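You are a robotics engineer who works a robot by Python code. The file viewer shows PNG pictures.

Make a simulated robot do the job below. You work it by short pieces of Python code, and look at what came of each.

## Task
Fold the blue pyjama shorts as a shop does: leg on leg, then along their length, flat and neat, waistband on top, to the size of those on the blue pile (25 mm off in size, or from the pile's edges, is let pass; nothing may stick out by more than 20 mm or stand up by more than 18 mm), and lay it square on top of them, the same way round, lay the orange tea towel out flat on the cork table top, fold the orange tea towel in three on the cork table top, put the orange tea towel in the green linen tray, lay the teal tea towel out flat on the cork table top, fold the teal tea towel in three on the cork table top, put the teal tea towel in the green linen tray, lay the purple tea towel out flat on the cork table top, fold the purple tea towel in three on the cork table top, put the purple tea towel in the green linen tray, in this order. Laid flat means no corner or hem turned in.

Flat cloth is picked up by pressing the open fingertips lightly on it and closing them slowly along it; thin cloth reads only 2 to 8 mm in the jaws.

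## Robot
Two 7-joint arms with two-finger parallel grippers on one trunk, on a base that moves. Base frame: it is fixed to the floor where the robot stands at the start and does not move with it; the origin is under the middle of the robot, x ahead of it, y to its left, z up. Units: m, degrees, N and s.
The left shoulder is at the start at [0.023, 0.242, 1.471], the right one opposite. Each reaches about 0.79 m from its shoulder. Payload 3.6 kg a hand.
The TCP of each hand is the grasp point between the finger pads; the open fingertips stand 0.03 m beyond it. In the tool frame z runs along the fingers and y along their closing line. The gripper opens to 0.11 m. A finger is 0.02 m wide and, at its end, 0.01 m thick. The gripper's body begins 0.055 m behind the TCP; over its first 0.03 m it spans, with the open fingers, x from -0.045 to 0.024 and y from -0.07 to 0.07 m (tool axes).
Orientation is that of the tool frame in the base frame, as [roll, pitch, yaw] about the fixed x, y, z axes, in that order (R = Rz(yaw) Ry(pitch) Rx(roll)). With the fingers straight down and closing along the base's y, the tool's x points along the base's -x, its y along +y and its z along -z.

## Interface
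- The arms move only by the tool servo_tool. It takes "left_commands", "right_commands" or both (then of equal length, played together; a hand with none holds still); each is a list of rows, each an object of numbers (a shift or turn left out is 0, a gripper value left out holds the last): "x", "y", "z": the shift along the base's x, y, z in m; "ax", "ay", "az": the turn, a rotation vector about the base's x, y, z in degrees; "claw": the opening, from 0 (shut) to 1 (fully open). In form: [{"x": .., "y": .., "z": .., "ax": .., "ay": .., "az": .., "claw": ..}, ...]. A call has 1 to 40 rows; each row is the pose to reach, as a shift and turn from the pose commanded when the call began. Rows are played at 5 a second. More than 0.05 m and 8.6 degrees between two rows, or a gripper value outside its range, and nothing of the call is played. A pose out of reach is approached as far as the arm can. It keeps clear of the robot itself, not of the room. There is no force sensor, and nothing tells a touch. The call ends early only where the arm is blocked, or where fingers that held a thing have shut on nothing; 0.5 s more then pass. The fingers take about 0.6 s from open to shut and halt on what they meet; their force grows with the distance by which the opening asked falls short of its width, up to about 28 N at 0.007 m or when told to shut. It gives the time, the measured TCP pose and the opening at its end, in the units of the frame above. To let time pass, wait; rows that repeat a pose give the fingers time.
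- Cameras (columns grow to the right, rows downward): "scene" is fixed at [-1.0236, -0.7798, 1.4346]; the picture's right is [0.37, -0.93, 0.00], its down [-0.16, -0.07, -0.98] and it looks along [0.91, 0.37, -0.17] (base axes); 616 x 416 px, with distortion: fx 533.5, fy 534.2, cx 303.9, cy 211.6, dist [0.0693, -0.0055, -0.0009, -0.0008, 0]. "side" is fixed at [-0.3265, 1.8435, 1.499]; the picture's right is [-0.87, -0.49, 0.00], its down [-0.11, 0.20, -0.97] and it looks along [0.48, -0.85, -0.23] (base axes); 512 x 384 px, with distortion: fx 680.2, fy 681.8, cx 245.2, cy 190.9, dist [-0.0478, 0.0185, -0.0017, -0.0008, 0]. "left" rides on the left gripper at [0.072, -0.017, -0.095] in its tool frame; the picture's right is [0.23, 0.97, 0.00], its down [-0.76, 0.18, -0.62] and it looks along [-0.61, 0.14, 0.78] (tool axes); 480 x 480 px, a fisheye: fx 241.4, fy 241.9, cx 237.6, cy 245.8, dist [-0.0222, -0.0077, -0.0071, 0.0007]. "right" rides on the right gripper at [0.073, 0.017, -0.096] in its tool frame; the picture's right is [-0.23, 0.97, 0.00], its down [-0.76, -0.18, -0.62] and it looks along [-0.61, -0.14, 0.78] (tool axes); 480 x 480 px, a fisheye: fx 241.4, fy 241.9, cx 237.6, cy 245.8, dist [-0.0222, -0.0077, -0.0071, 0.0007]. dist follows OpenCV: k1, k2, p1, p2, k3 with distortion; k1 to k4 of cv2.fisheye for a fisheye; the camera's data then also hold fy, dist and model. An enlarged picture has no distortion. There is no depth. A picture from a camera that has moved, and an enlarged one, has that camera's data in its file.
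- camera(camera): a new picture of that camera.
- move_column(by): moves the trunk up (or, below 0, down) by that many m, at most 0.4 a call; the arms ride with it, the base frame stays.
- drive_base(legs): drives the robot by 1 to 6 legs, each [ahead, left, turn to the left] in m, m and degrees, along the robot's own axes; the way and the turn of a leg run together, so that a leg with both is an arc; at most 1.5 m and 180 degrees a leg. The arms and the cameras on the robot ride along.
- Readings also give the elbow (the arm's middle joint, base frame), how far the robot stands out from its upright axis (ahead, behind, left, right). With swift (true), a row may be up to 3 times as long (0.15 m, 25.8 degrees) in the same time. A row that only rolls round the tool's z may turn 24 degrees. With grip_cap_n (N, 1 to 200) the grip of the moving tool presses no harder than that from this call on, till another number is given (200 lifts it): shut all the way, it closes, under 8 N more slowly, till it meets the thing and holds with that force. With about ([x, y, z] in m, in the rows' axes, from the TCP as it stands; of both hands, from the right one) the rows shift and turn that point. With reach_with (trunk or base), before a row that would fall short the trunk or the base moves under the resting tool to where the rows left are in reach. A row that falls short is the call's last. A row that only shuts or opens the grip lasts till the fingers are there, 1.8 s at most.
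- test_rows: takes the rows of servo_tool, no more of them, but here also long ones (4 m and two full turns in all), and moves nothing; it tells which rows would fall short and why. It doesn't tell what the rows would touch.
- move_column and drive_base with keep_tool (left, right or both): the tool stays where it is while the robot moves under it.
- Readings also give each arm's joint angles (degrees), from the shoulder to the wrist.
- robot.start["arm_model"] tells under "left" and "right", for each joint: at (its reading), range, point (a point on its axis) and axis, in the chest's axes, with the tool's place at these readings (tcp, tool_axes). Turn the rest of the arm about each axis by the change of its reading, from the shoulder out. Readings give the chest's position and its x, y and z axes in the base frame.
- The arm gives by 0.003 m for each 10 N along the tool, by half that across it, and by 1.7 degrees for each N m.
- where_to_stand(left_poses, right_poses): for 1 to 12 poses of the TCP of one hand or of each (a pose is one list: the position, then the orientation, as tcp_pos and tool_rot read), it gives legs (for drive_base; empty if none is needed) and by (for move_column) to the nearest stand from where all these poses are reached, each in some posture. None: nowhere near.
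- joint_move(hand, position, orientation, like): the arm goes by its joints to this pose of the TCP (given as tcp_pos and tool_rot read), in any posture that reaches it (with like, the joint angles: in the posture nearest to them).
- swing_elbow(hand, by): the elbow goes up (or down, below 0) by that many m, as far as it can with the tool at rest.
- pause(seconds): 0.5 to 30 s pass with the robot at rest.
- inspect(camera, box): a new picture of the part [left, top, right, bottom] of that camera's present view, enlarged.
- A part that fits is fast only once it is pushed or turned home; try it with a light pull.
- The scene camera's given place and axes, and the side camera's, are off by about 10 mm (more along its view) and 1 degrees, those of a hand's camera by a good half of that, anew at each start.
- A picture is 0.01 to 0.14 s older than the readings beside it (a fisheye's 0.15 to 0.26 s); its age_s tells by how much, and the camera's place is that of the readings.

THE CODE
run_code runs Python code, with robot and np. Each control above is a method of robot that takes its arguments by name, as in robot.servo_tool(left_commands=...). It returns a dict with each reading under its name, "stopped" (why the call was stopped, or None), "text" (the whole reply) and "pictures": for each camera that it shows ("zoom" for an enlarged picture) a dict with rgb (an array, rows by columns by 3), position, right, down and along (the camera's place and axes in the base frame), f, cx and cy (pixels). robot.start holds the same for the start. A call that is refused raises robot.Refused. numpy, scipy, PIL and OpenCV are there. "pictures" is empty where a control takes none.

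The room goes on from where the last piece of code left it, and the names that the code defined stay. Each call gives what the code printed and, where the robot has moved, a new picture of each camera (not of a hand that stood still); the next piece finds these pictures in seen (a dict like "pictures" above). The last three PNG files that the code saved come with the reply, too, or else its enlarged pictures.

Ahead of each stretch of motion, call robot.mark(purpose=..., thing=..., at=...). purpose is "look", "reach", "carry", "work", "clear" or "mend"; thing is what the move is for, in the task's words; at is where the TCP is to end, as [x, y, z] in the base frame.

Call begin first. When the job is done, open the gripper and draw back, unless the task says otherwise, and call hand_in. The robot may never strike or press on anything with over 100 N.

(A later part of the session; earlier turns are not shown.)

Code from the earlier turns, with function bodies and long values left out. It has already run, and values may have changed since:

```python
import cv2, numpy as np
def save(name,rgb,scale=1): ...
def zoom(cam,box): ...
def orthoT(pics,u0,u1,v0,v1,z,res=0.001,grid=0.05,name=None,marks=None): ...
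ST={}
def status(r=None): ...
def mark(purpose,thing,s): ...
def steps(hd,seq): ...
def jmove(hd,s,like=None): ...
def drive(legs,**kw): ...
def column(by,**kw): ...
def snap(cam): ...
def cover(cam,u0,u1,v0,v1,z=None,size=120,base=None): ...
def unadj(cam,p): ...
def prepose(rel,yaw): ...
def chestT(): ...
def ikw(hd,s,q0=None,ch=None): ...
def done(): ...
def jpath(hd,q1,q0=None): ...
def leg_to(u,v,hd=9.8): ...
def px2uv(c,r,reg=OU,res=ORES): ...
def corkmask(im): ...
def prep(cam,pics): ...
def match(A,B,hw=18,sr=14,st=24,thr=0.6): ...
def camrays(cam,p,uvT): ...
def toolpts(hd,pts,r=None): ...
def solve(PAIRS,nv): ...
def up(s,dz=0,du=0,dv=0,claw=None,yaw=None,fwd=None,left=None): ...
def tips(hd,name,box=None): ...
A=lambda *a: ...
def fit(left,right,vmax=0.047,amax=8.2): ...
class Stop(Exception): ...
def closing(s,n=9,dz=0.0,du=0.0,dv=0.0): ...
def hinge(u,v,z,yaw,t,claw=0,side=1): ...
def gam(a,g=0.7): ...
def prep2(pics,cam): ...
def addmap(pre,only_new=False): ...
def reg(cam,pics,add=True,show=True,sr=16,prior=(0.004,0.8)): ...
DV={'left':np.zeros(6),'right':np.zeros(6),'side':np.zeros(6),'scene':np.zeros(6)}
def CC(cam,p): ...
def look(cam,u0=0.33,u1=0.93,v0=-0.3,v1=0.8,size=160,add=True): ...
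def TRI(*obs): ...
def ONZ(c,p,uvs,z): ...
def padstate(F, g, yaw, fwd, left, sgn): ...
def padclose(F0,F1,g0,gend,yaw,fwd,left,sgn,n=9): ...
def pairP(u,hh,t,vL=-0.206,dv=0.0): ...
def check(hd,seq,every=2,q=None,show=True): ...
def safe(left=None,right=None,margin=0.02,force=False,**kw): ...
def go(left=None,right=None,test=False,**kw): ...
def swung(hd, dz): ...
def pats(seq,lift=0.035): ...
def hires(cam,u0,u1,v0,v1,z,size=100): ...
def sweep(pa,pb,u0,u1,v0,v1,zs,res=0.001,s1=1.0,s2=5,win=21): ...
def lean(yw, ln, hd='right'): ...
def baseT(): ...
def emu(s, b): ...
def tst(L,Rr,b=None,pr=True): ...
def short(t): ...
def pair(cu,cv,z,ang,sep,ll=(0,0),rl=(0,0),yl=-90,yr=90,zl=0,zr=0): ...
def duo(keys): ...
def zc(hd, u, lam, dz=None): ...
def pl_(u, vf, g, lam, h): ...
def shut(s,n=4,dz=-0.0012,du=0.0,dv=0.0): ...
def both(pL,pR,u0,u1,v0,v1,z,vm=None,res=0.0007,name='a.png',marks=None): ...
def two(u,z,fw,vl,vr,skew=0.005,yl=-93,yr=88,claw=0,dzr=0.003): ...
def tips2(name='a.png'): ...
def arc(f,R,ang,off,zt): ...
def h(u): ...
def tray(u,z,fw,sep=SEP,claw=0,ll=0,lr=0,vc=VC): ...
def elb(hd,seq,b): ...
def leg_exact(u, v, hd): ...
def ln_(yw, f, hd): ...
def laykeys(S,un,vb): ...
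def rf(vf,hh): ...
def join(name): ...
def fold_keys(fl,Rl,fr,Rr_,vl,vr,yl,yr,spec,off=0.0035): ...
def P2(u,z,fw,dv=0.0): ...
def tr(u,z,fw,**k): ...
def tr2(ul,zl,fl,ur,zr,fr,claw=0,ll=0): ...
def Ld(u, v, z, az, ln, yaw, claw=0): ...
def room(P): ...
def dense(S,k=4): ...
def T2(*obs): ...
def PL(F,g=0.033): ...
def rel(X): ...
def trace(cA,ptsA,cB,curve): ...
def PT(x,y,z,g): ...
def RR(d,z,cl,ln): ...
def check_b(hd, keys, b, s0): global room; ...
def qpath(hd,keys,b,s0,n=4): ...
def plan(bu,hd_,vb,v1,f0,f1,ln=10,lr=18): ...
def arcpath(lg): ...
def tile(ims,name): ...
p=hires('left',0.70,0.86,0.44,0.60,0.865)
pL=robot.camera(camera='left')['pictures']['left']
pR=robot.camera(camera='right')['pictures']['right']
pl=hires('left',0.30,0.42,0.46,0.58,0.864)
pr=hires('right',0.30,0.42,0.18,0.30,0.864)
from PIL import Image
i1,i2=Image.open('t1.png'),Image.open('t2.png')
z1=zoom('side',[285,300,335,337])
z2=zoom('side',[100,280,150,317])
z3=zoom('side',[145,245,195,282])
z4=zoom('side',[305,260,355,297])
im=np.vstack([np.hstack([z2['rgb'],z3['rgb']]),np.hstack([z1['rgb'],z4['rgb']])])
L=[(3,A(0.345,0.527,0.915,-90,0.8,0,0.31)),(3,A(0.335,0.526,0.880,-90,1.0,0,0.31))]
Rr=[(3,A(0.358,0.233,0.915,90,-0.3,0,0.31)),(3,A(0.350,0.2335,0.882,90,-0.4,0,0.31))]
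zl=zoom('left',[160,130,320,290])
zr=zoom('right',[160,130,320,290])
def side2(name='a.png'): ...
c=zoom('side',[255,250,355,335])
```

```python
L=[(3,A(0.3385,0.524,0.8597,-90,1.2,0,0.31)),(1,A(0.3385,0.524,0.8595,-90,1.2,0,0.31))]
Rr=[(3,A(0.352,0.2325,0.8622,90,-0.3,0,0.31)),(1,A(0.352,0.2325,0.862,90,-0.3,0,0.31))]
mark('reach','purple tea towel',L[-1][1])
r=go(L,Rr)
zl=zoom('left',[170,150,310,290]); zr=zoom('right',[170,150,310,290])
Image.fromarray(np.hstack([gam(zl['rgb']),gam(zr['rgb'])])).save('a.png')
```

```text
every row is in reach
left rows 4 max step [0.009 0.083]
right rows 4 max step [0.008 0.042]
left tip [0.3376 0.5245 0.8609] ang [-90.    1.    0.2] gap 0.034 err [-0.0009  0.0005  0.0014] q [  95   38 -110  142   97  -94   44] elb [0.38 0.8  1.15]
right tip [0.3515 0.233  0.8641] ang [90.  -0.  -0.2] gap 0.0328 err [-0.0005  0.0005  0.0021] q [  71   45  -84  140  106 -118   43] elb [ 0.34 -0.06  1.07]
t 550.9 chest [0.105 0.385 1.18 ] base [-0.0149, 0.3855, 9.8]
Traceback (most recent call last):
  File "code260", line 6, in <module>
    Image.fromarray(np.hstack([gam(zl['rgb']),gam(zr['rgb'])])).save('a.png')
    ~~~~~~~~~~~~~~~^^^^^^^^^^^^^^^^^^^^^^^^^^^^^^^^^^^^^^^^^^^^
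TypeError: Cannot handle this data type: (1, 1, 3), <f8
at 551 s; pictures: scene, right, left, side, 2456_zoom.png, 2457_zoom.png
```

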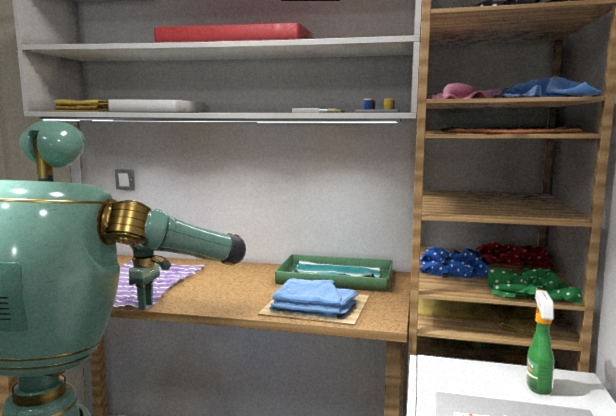

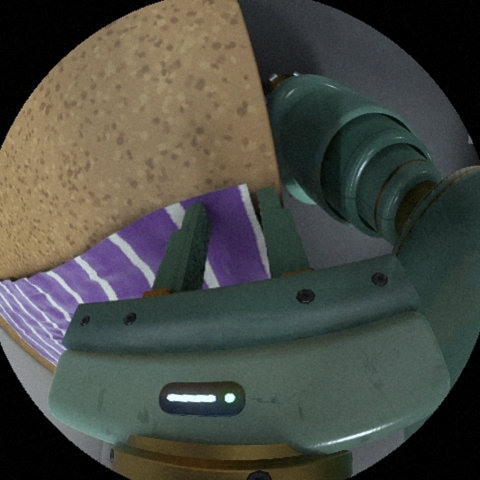

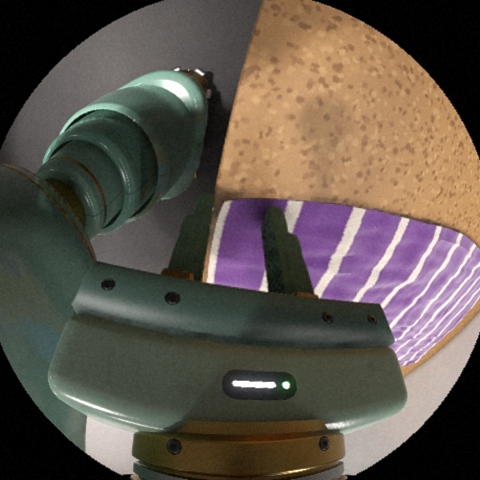

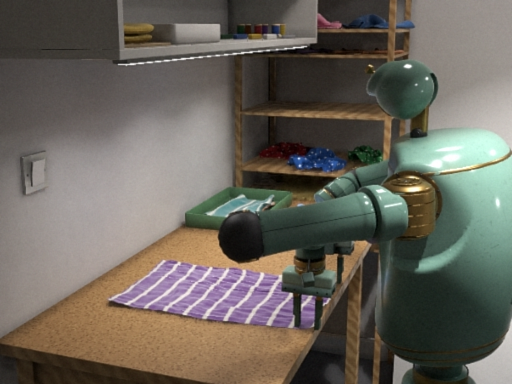

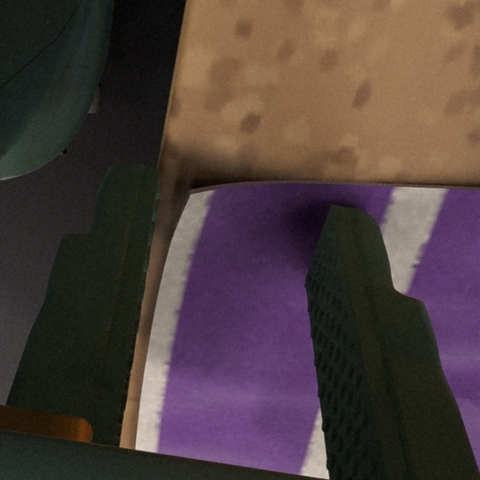

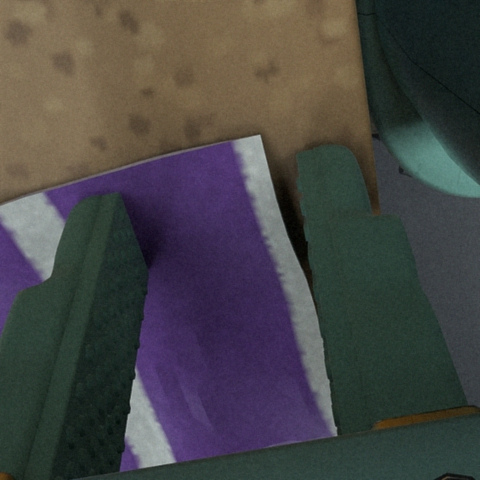

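```python
mark('reach','purple tea towel',ST['left'])
try:
    r=safe(shut(ST['left'],3,dz=-0.0003,du=0.003),shut(ST['right'],3,dz=-0.0003,du=0.0))
except Exception as e: print('EXC',repr(e))
status()
def two(name='a.png',box=[170,150,310,290]):
    zl=zoom('left',box); zr=zoom('right',box)
    Image.fromarray(np.clip(np.hstack([gam(zl['rgb']),gam(zr['rgb'])]),0,255).astype(np.uint8)).save(name); return zl,zr
two()
c=zoom('side',[255,250,355,335]); save('c.png',c['rgb'],2)
```

```text
every row is in reach
left rows 5 max step [0.001 0.   ]
right rows 5 max step [0. 0.]
left tip [0.3418 0.5242 0.861 ] ang [-90.    1.3  -0. ] gap 0.0026 err [0.0003 0.0002 0.0018] q [  95   39 -110  141   97  -94   44] elb [0.38 0.8  1.15]
right tip [0.3529 0.2329 0.8637] ang [90.1 -0.1 -0.2] gap 0.0032 err [0.0009 0.0004 0.002 ] q [  71   45  -84  140  106 -118   43] elb [ 0.34 -0.06  1.07]
t 557.1 chest [0.106 0.385 1.18 ] base [-0.0149, 0.3855, 9.8]
left tip [0.3418 0.5242 0.861 ] ang [-90.    1.3  -0. ] gap 0.0026 err [0.0003 0.0002 0.0018] q [  95   39 -110  141   97  -94   44] elb [0.38 0.8  1.15]
right tip [0.3529 0.2329 0.8637] ang [90.1 -0.1 -0.2] gap 0.0032 err [0.0009 0.0004 0.002 ] q [  71   45  -84  140  106 -118   43] elb [ 0.34 -0.06  1.07]
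t 557.1 chest [0.106 0.385 1.18 ] base [-0.0149, 0.3855, 9.8]
at 557 s; pictures: scene, right, left, side, a.png, c.png
```

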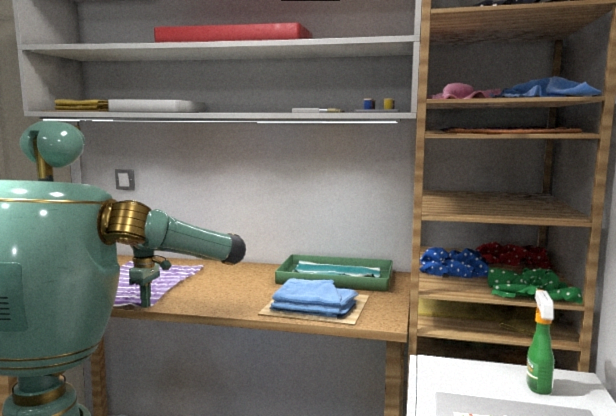

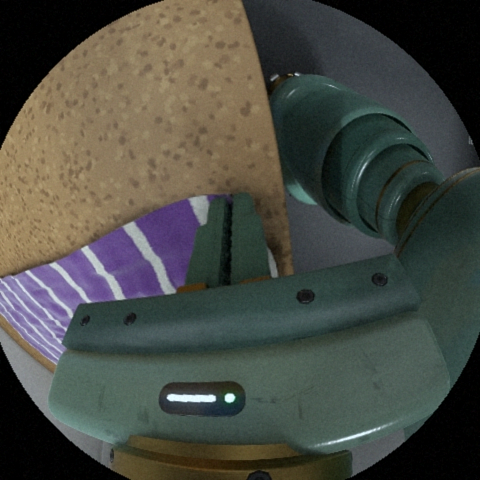

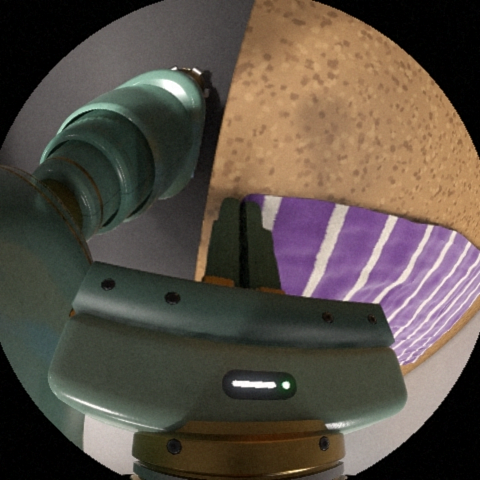

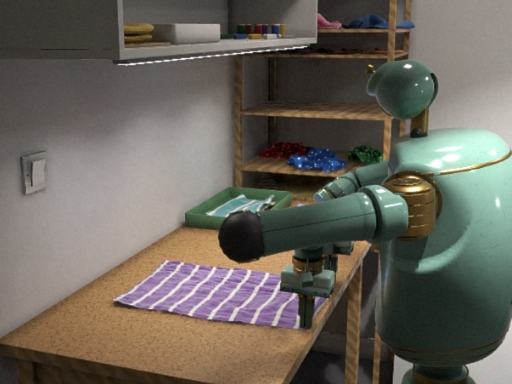

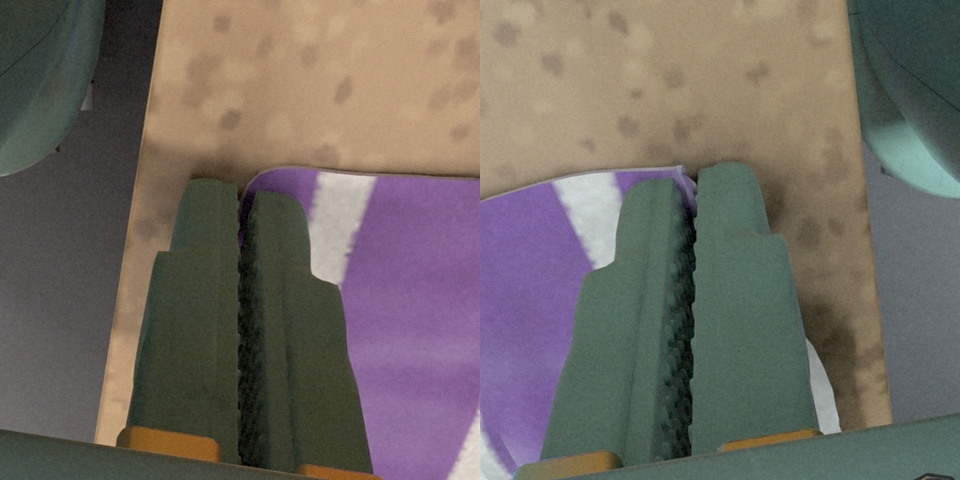

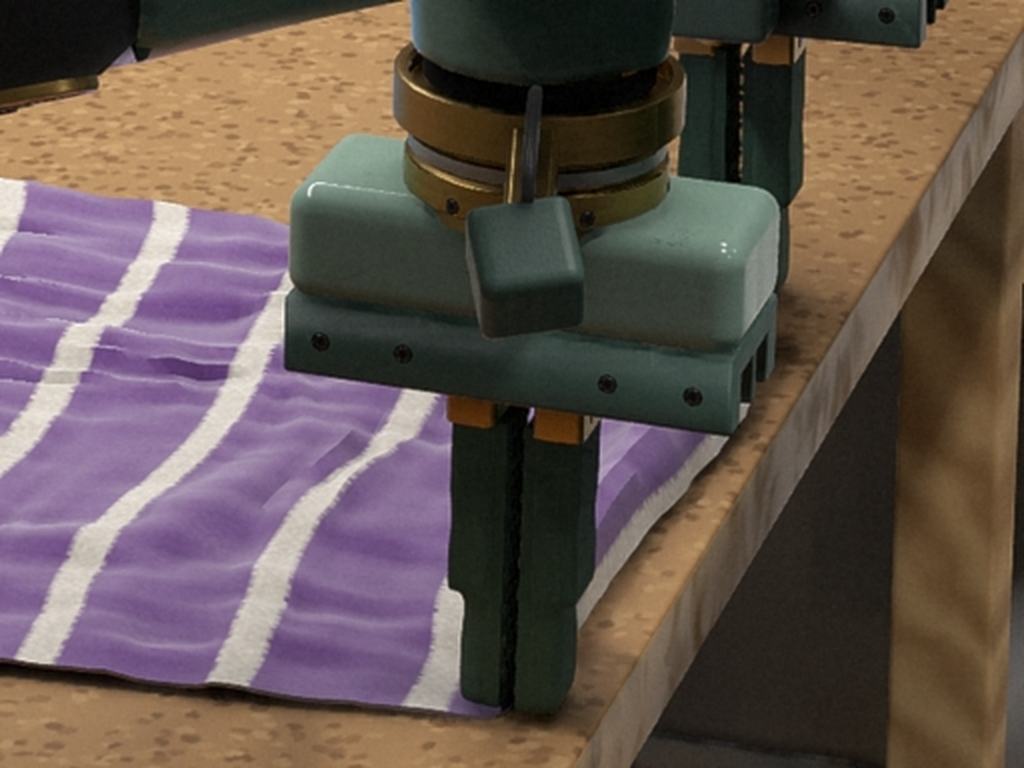

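```python
L=[(3,A(0.347,0.526,0.90,-90,1,0,0)),(4,A(0.357,0.533,1.00,-90,0,0,0)),(4,A(0.368,0.538,1.085,-90,0,0,0)),(1,A(0.368,0.538,1.085,-90,0,0,0))]
Rr=[(3,A(0.354,0.2345,0.903,90,0,0,0)),(4,A(0.359,0.241,1.003,90,0,0,0)),(4,A(0.368,0.246,1.088,90,0,0,0)),(1,A(0.368,0.246,1.088,90,0,0,0))]
mark('work','purple tea towel',L[-1][1])
r=go(L,Rr)
two()
c=zoom('side',[100,160,360,345]); save('c.png',c['rgb'],2)
p=hires('side',0.27,0.89,0.16,0.62,0.863)
orthoT(p,0.27,0.89,0.16,0.62,0.863,res=0.0007,grid=0.05,name='b.png');
```

```text
every row is in reach
left rows 12 max step [0.028 0.337]
right rows 12 max step [0.028 0.129]
left tip [0.3683 0.5376 1.0859] ang [-90.    0.   -0.2] gap 0.0026 err [ 0.0003 -0.0004  0.0009] q [ 131   44  -94  134  153 -106   31] elb [0.33 0.83 1.3 ]
right tip [0.3682 0.2465 1.0881] ang [90.2 -0.1 -0. ] gap 0.003 err [0.0002 0.0005 0.0001] q [ 114   40  -76  133  158 -123   49] elb [ 0.37 -0.04  1.25]
t 559.9 chest [0.106 0.385 1.179] base [-0.0149, 0.3855, 9.8]
at 560 s; pictures: scene, right, left, side, a.png, c.png, b.png
```

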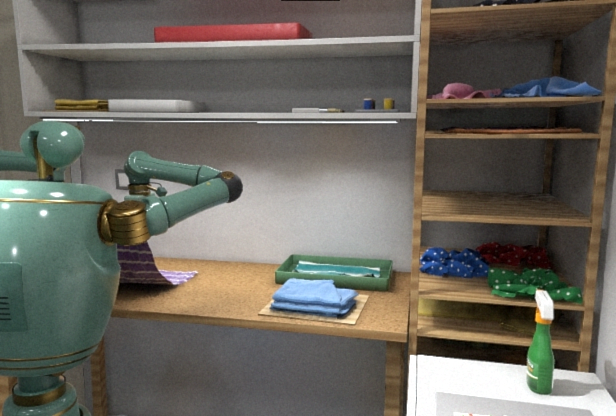

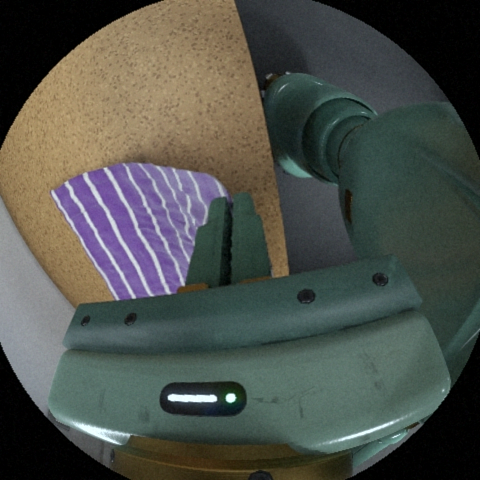

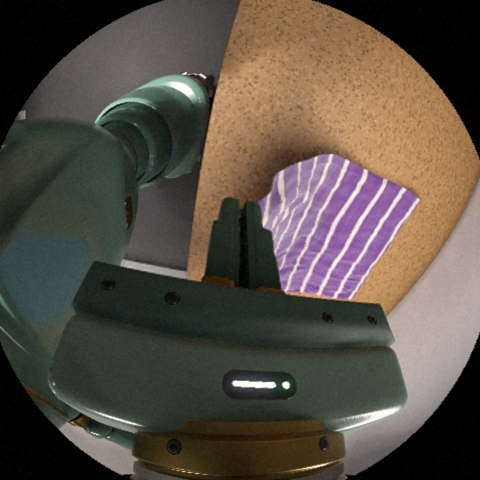

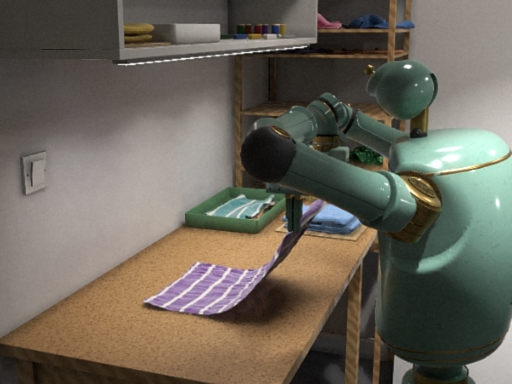

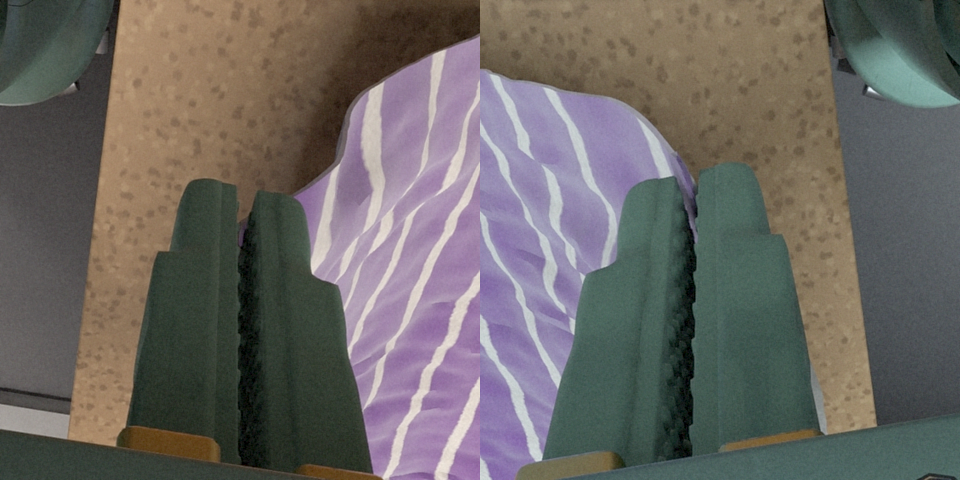

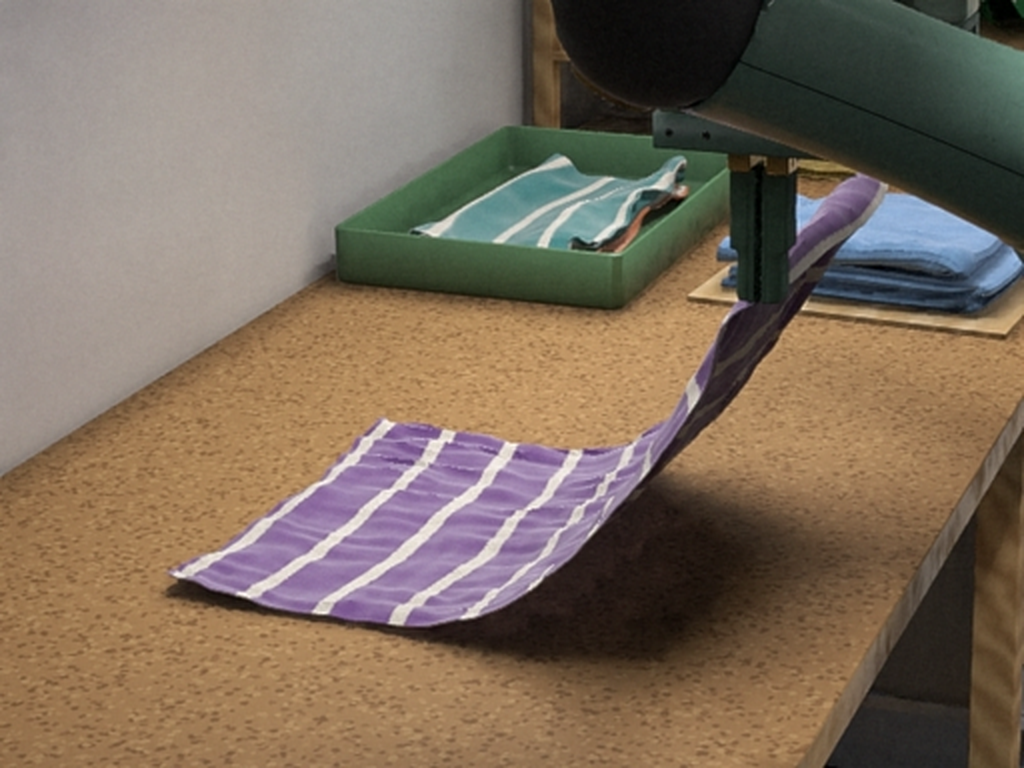

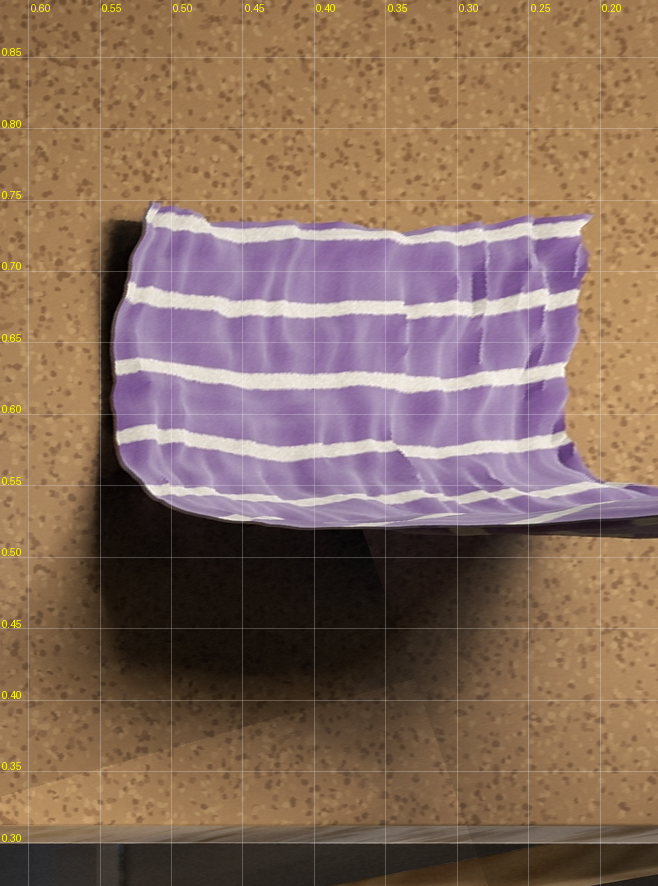

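```python
status(); print(ST)
zl=zoom('left',[250,120,450,320]); zr=zoom('right',[30,120,230,320])
both([zl],[zr],0.50,0.80,0.18,0.60,0.864,res=0.0005,name='a.png')
```

```text
left tip [0.3683 0.5376 1.0859] ang [-90.    0.   -0.2] gap 0.0026 err [ 0.0003 -0.0004  0.0009] q [ 131   44  -94  134  153 -106   31] elb [0.33 0.83 1.3 ]
right tip [0.3682 0.2465 1.0881] ang [90.2 -0.1 -0. ] gap 0.003 err [0.0002 0.0005 0.0001] q [ 114   40  -76  133  158 -123   49] elb [ 0.37 -0.04  1.25]
t 559.9 chest [0.106 0.385 1.179] base [-0.0149, 0.3855, 9.8]
{'left': array([  0.368,   0.538,   1.085, -90.   ,   0.   ,   0.   ,   0.   ]), 'right': array([ 0.368,  0.246,  1.088, 90.   ,  0.   ,  0.   ,  0.   ])}
at 560 s; pictures: a.png
```

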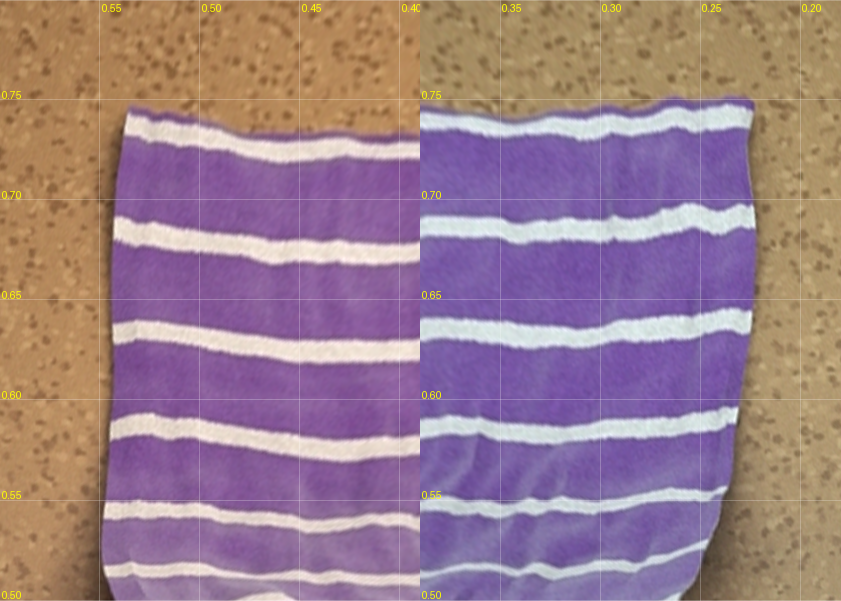

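```python
def PP(u,z,f,vc=0.389,sep=0.292,cl=0,dur=0.0): return A(u,vc+sep/2,z,-90,f,0,cl),A(u+dur,vc-sep/2,z+0.003,90,f,0,cl)
K=[(5,PP(0.378,0.972,0,0.391)),(3,PP(0.415,0.966,-10,0.390)),(4,PP(0.475,0.935,-25)),(3,PP(0.512,0.898,-34))]
L=[(n,p[0]) for n,p in K]; Rr=[(n,p[1]) for n,p in K]
mark('work','purple tea towel',L[-1][1])
r=go(L,Rr)
c=zoom('side',[120,220,340,345]); save('c.png',c['rgb'],2)
p=hires('side',0.33,0.80,0.16,0.62,0.863)
orthoT(p,0.33,0.80,0.16,0.62,0.863,res=0.0007,grid=0.05,name='b.png');
```

```text
every row is in reach
left rows 15 max step [0.028 4.157]
right rows 15 max step [0.028 4.157]
left tip [0.5118 0.5355 0.8982] ang [-90.1 -34.    0.1] gap 0.0026 err [-0.0002  0.0005  0.0002] q [  97   22 -106   69  160 -121   -3] elb [0.42 0.72 1.16]
right tip [0.5118 0.2434 0.9011] ang [ 89.9 -34.1  -0.2] gap 0.003 err [-0.0002  0.0004  0.0001] q [  86   22  -86   69  158 -138   13] elb [0.42 0.05 1.11]
t 563.7 chest [0.106 0.385 1.179] base [-0.0149, 0.3855, 9.8]
at 564 s; pictures: scene, right, left, side, c.png, b.png
```

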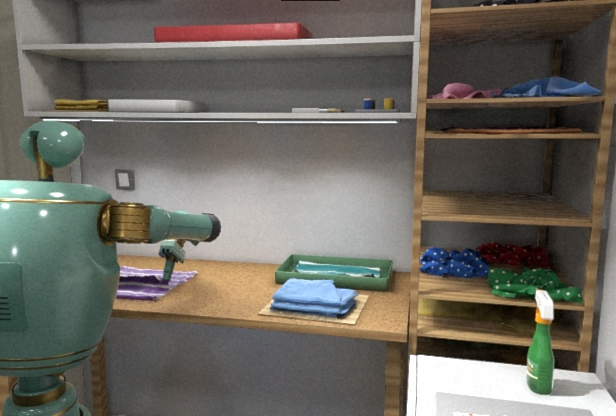

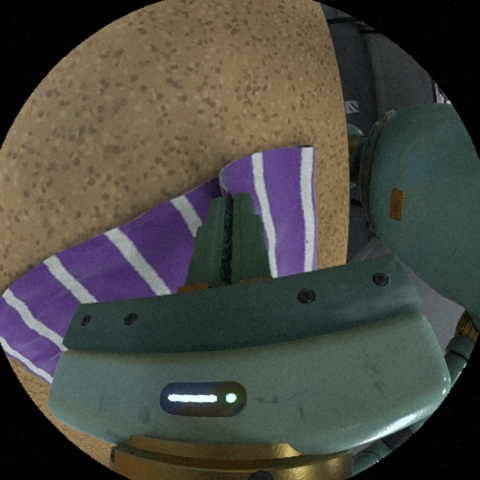

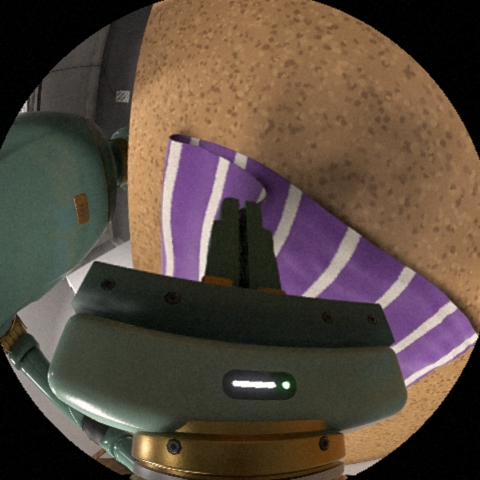

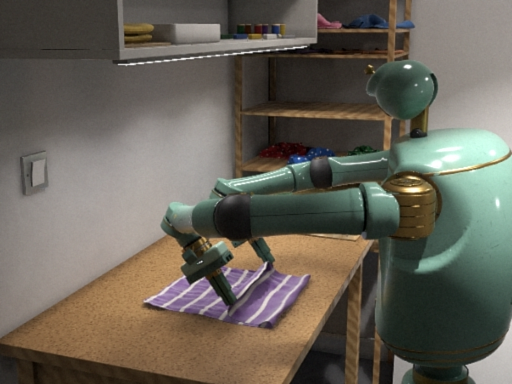

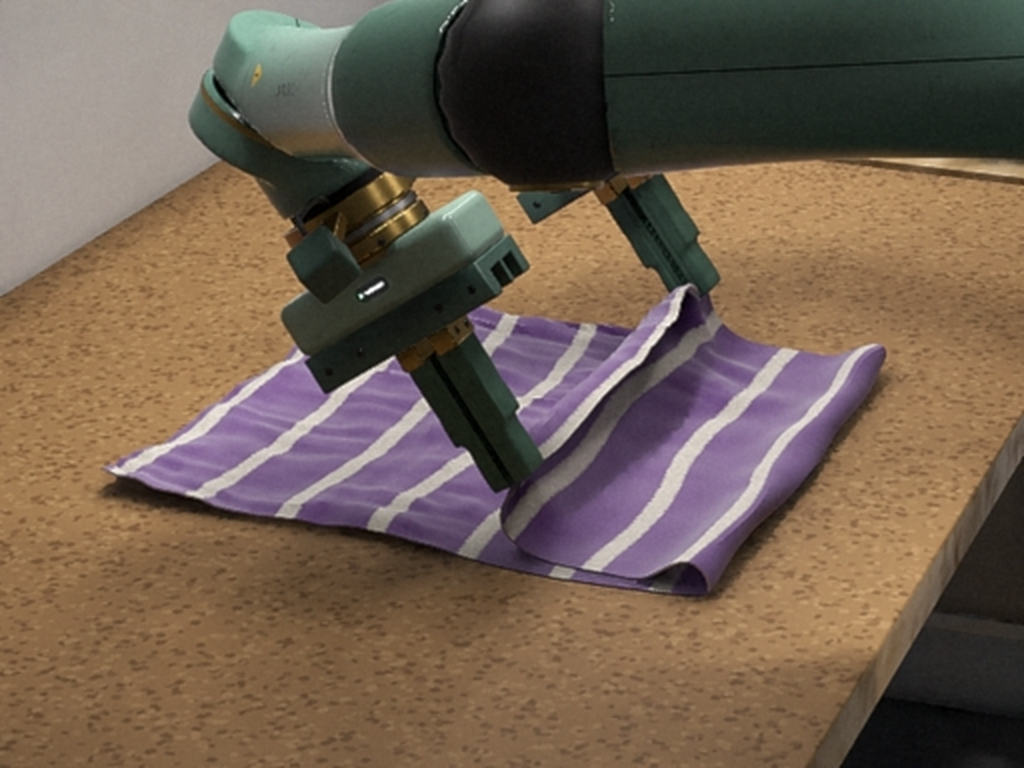

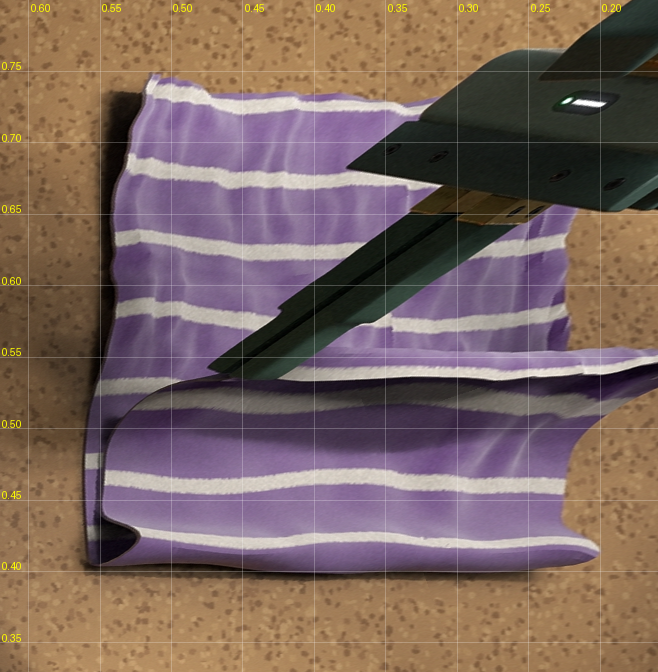

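```python
K=[(3,PP(0.532,0.877,-40)),(1,PP(0.533,0.8765,-40))]
L=[(n,p[0]) for n,p in K]; Rr=[(n,p[1]) for n,p in K]
mark('work','purple tea towel',L[-1][1])
r=go(L,Rr)
c=zoom('side',[150,240,320,345]); save('c.png',c['rgb'],2)
two();
```

```text
left ik err 0.0059 {'body-table': (0.037, 3)}
right ik err 0.0056 {'body-table': (0.04, 3)}
every row is in reach
left rows 4 max step [0.013 2.5  ]
right rows 4 max step [0.013 2.5  ]
left tip [0.533  0.535  0.8764] ang [-90.  -39.9   0.1] gap 0.0026 err [-0.     -0.     -0.0001] q [  84   14  -88   48  164 -148    8] elb [0.42 0.67 1.1 ]
right tip [0.5337 0.2426 0.8789] ang [ 90.  -39.8  -0.1] gap 0.003 err [ 0.0007 -0.0004 -0.0006] q [  85   13  -89   48  164 -146    7] elb [0.43 0.1  1.1 ]
t 565.2 chest [0.106 0.385 1.18 ] base [-0.0149, 0.3855, 9.8]
at 565 s; pictures: scene, right, left, side, c.png, a.png
```

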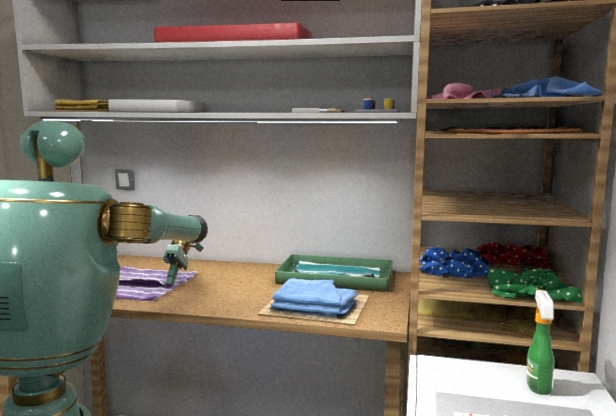

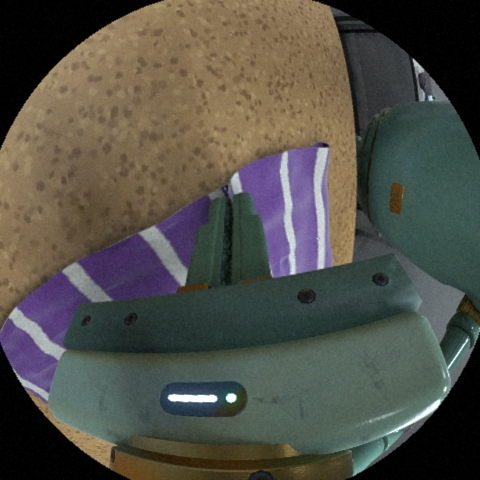

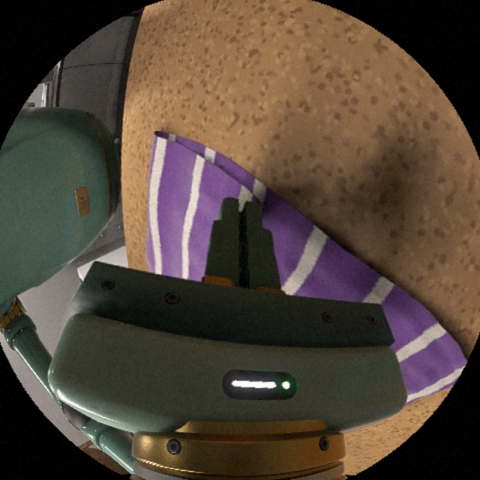

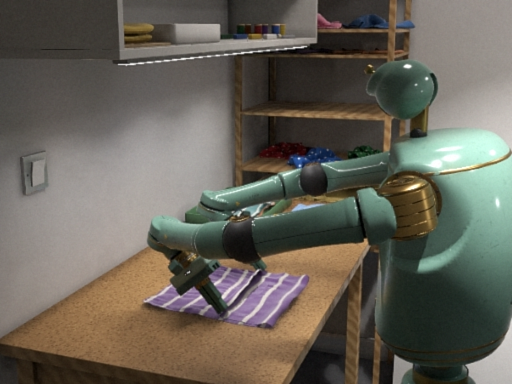

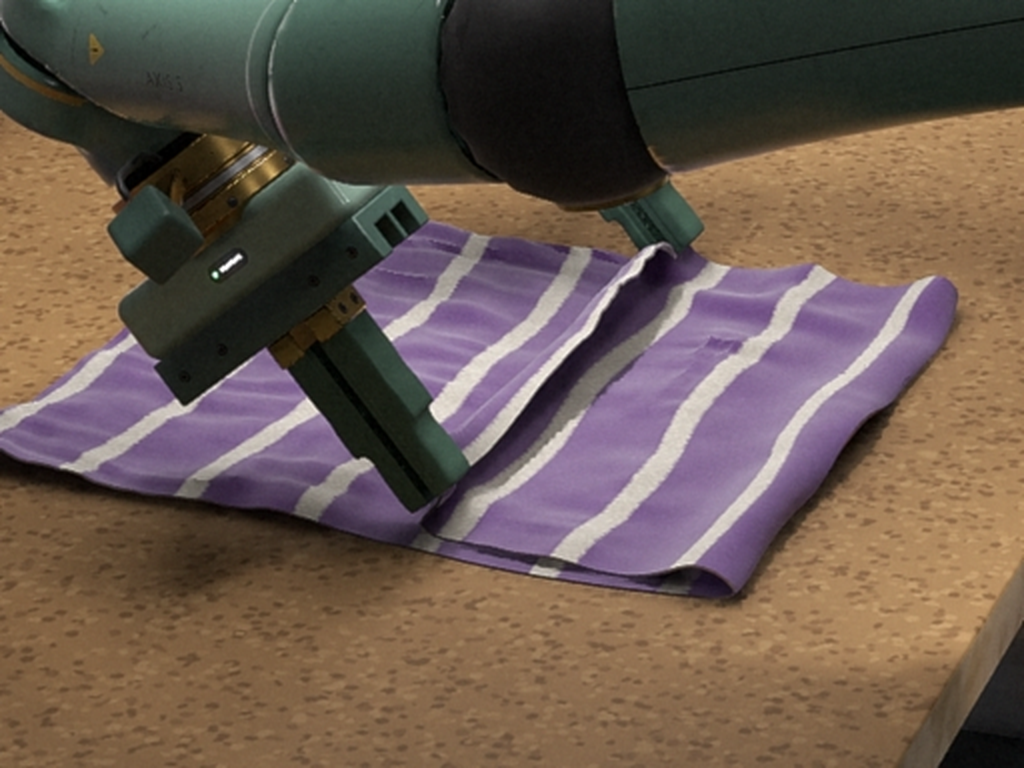

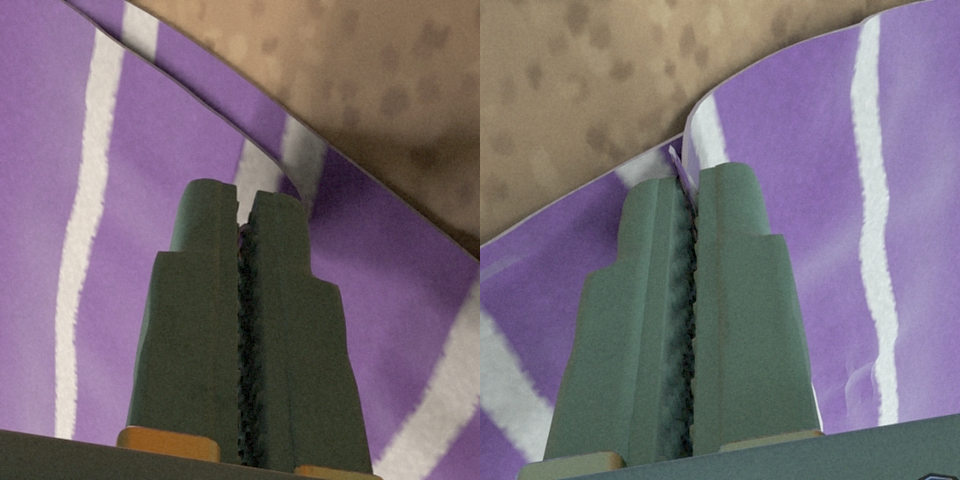

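```python
K=[(3,PP(0.536,0.883,-39,cl=0.22)),(2,PP(0.548,0.897,-35,cl=0.3)),(3,PP(0.585,0.940,-20,cl=0.31))]
L=[(n,p[0]) for n,p in K]; Rr=[(n,p[1]) for n,p in K]
mark('clear','purple tea towel',L[-1][1])
r=go(L,Rr)
c=zoom('side',[150,240,320,345]); save('c.png',c['rgb'],2)
two(box=[100,100,380,380]);
```

```text
left ik err 0.0028 {'body-table': (0.038, 0)}
right ik err 0.0047 {'body-table': (0.041, 0)}
every row is in reach
left rows 8 max step [0.022 6.152]
right rows 8 max step [0.022 6.152]
left tip [0.5855 0.5352 0.9398] ang [-90.2 -19.8  -0.3] gap 0.0332 err [ 0.0005  0.0002 -0.0002] q [  90   20  -78   62  145 -138    7] elb [0.43 0.7  1.14]
right tip [0.5854 0.2432 0.9433] ang [ 89.8 -20.    0.2] gap 0.033 err [0.0004 0.0002 0.0003] q [  89   19  -75   62  146 -142   11] elb [0.43 0.07 1.13]
t 567.4 chest [0.106 0.385 1.179] base [-0.0149, 0.3855, 9.8]
at 567 s; pictures: scene, right, left, side, c.png, a.png
```

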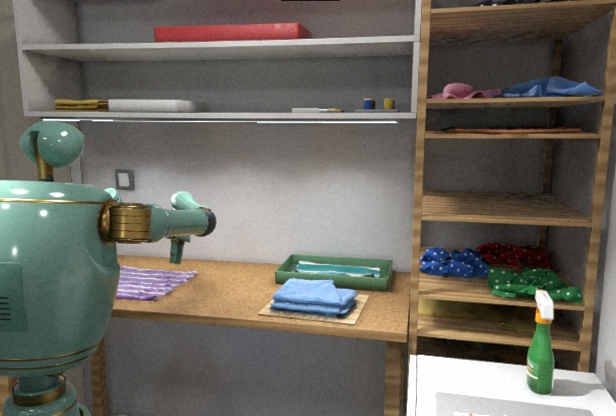

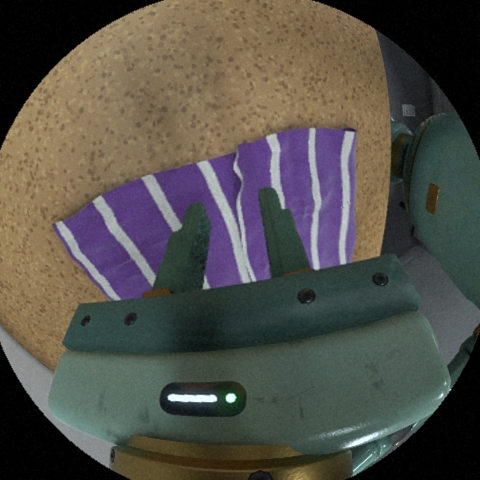

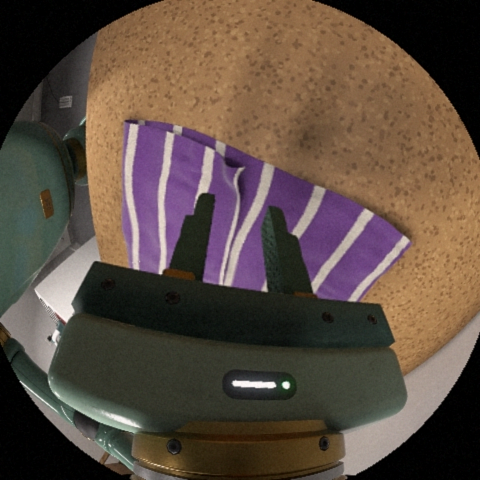

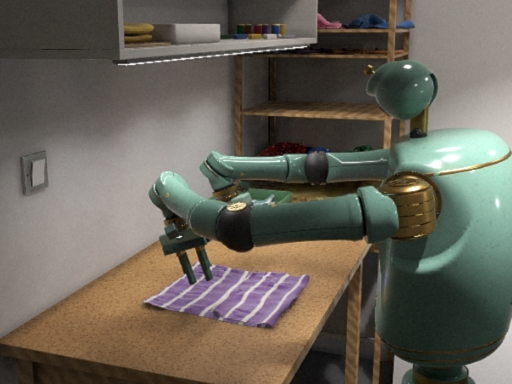

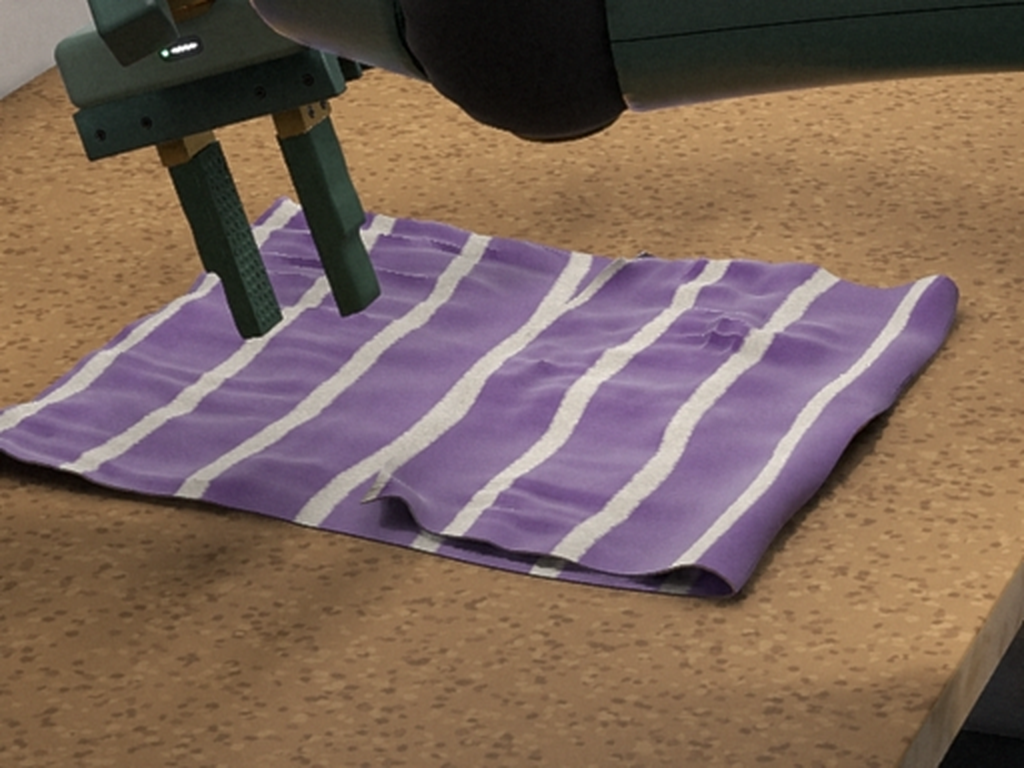

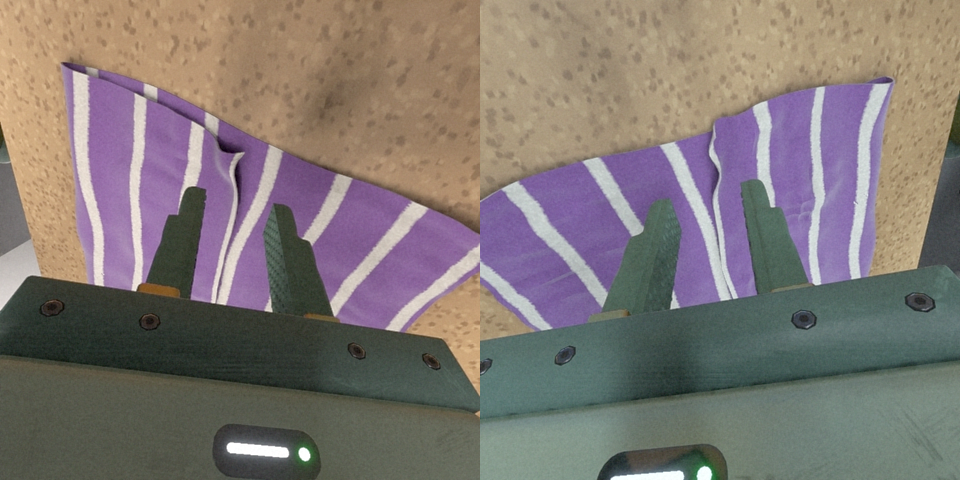

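```python
zl=zoom('left',[110,70,430,390]); zr=zoom('right',[40,70,360,390])
both([zl],[zr],0.37,0.79,0.19,0.59,0.865,res=0.0005,name='a.png')
p=hires('side',0.36,0.80,0.16,0.62,0.864)
orthoT(p,0.36,0.80,0.16,0.62,0.864,res=0.0006,grid=0.05,name='b.png');
```

```text
at 567 s; pictures: a.png, b.png
```

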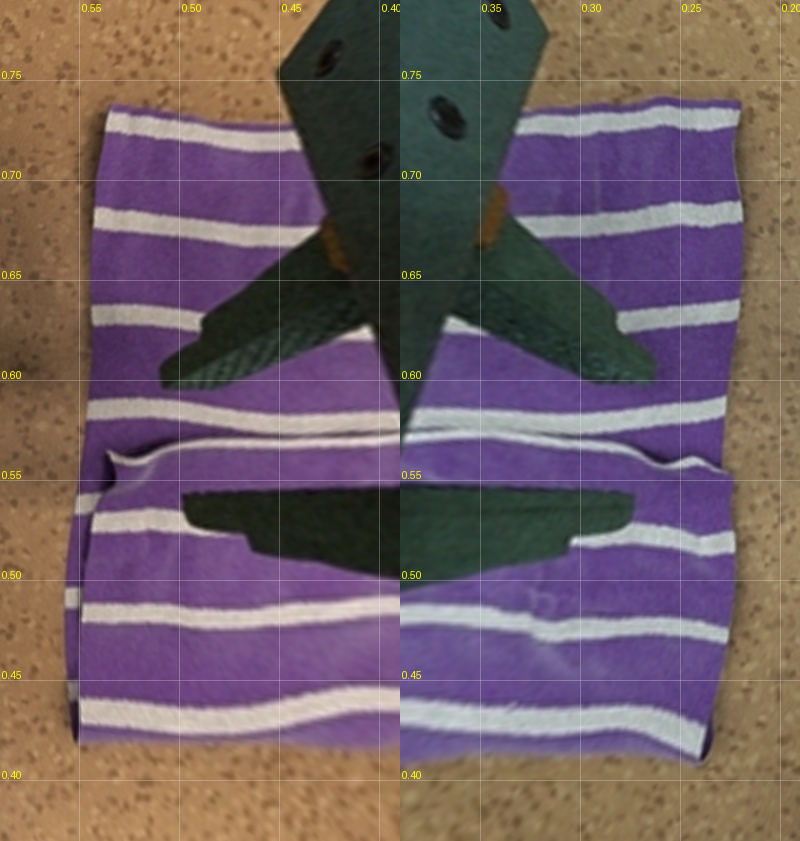

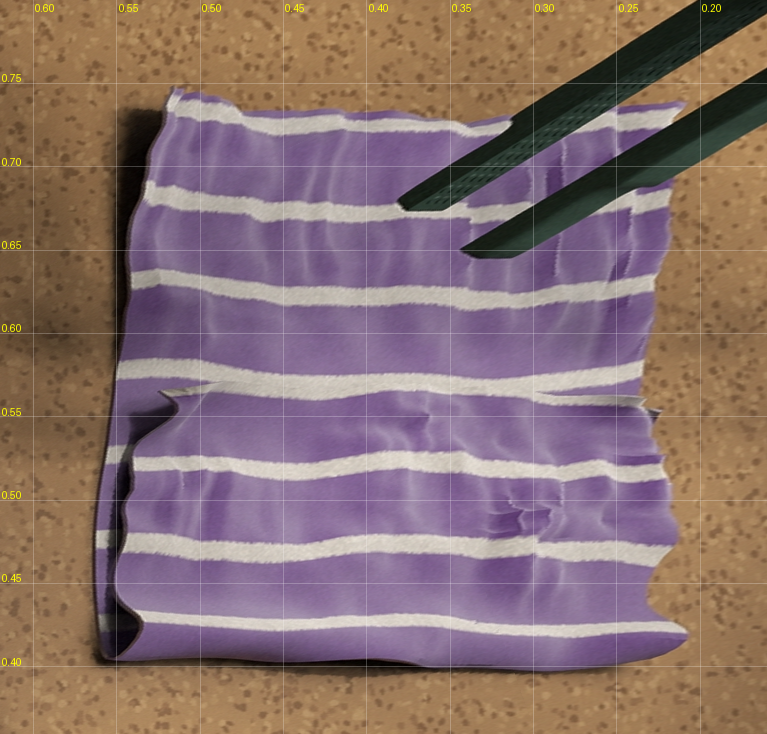

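```python
tl=A(0.724,0.523,0.886,-90,0.2,0,0.31); tr=A(0.726,0.236,0.889,90,-0.8,0,0.31)
mark('reach','purple tea towel',tl)
drive([[0.038,0,0]]); print(baseT())
L=[(4,A(0.695,0.527,0.925,-90,-5,0,0.31)),(3,tl)]
Rr=[(4,A(0.696,0.239,0.928,90,-6,0,0.31)),(3,tr)]
r=go(L,Rr)
zl=zoom('left',[160,130,320,290]); zr=zoom('right',[160,130,320,290])
orthoT([zl],0.67,0.77,0.47,0.57,0.866,res=0.0002,grid=0.01,name='t1.png'); orthoT([zr],0.67,0.77,0.19,0.29,0.868,res=0.0002,grid=0.01,name='t2.png')
side2()
c=zoom('side',[125,245,235,328]); save('c.png',c['rgb'],2)
```

```text
left tip [0.6224 0.5354 0.9401] ang [-90.1 -19.9  -0.2] gap 0.0332 err [0. 0. 0.] q [  90   20  -78   62  145 -138    7] elb [0.46 0.71 1.13]
right tip [0.6224 0.2436 0.9437] ang [ 89.8 -20.1   0.2] gap 0.033 err [0. 0. 0.] q [  89   19  -75   62  146 -142   11] elb [0.47 0.07 1.13]
t 568.7 chest [0.143 0.385 1.179] base [0.0236, 0.3945, 10.0]
[0.0904 0.3847 0.2   ]
every row is in reach
left rows 7 max step [0.019 4.244]
right rows 7 max step [0.019 3.994]
left tip [0.7247 0.5233 0.8859] ang [-90.1   0.1  -0. ] gap 0.0332 err [ 0.0007  0.0003 -0.0001] q [  84   10  -68   46  103 -113  -21] elb [0.47 0.65 1.1 ]
right tip [0.7266 0.2355 0.8885] ang [90.  -0.9 -0.1] gap 0.033 err [ 0.0006 -0.0005 -0.0005] q [  82   10  -63   45  101 -117  -21] elb [0.47 0.12 1.1 ]
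t 570.7 chest [0.144 0.385 1.179] base [0.0236, 0.3945, 10.0]
at 571 s; pictures: scene, right, left, side, t2.png, a.png, c.png
```

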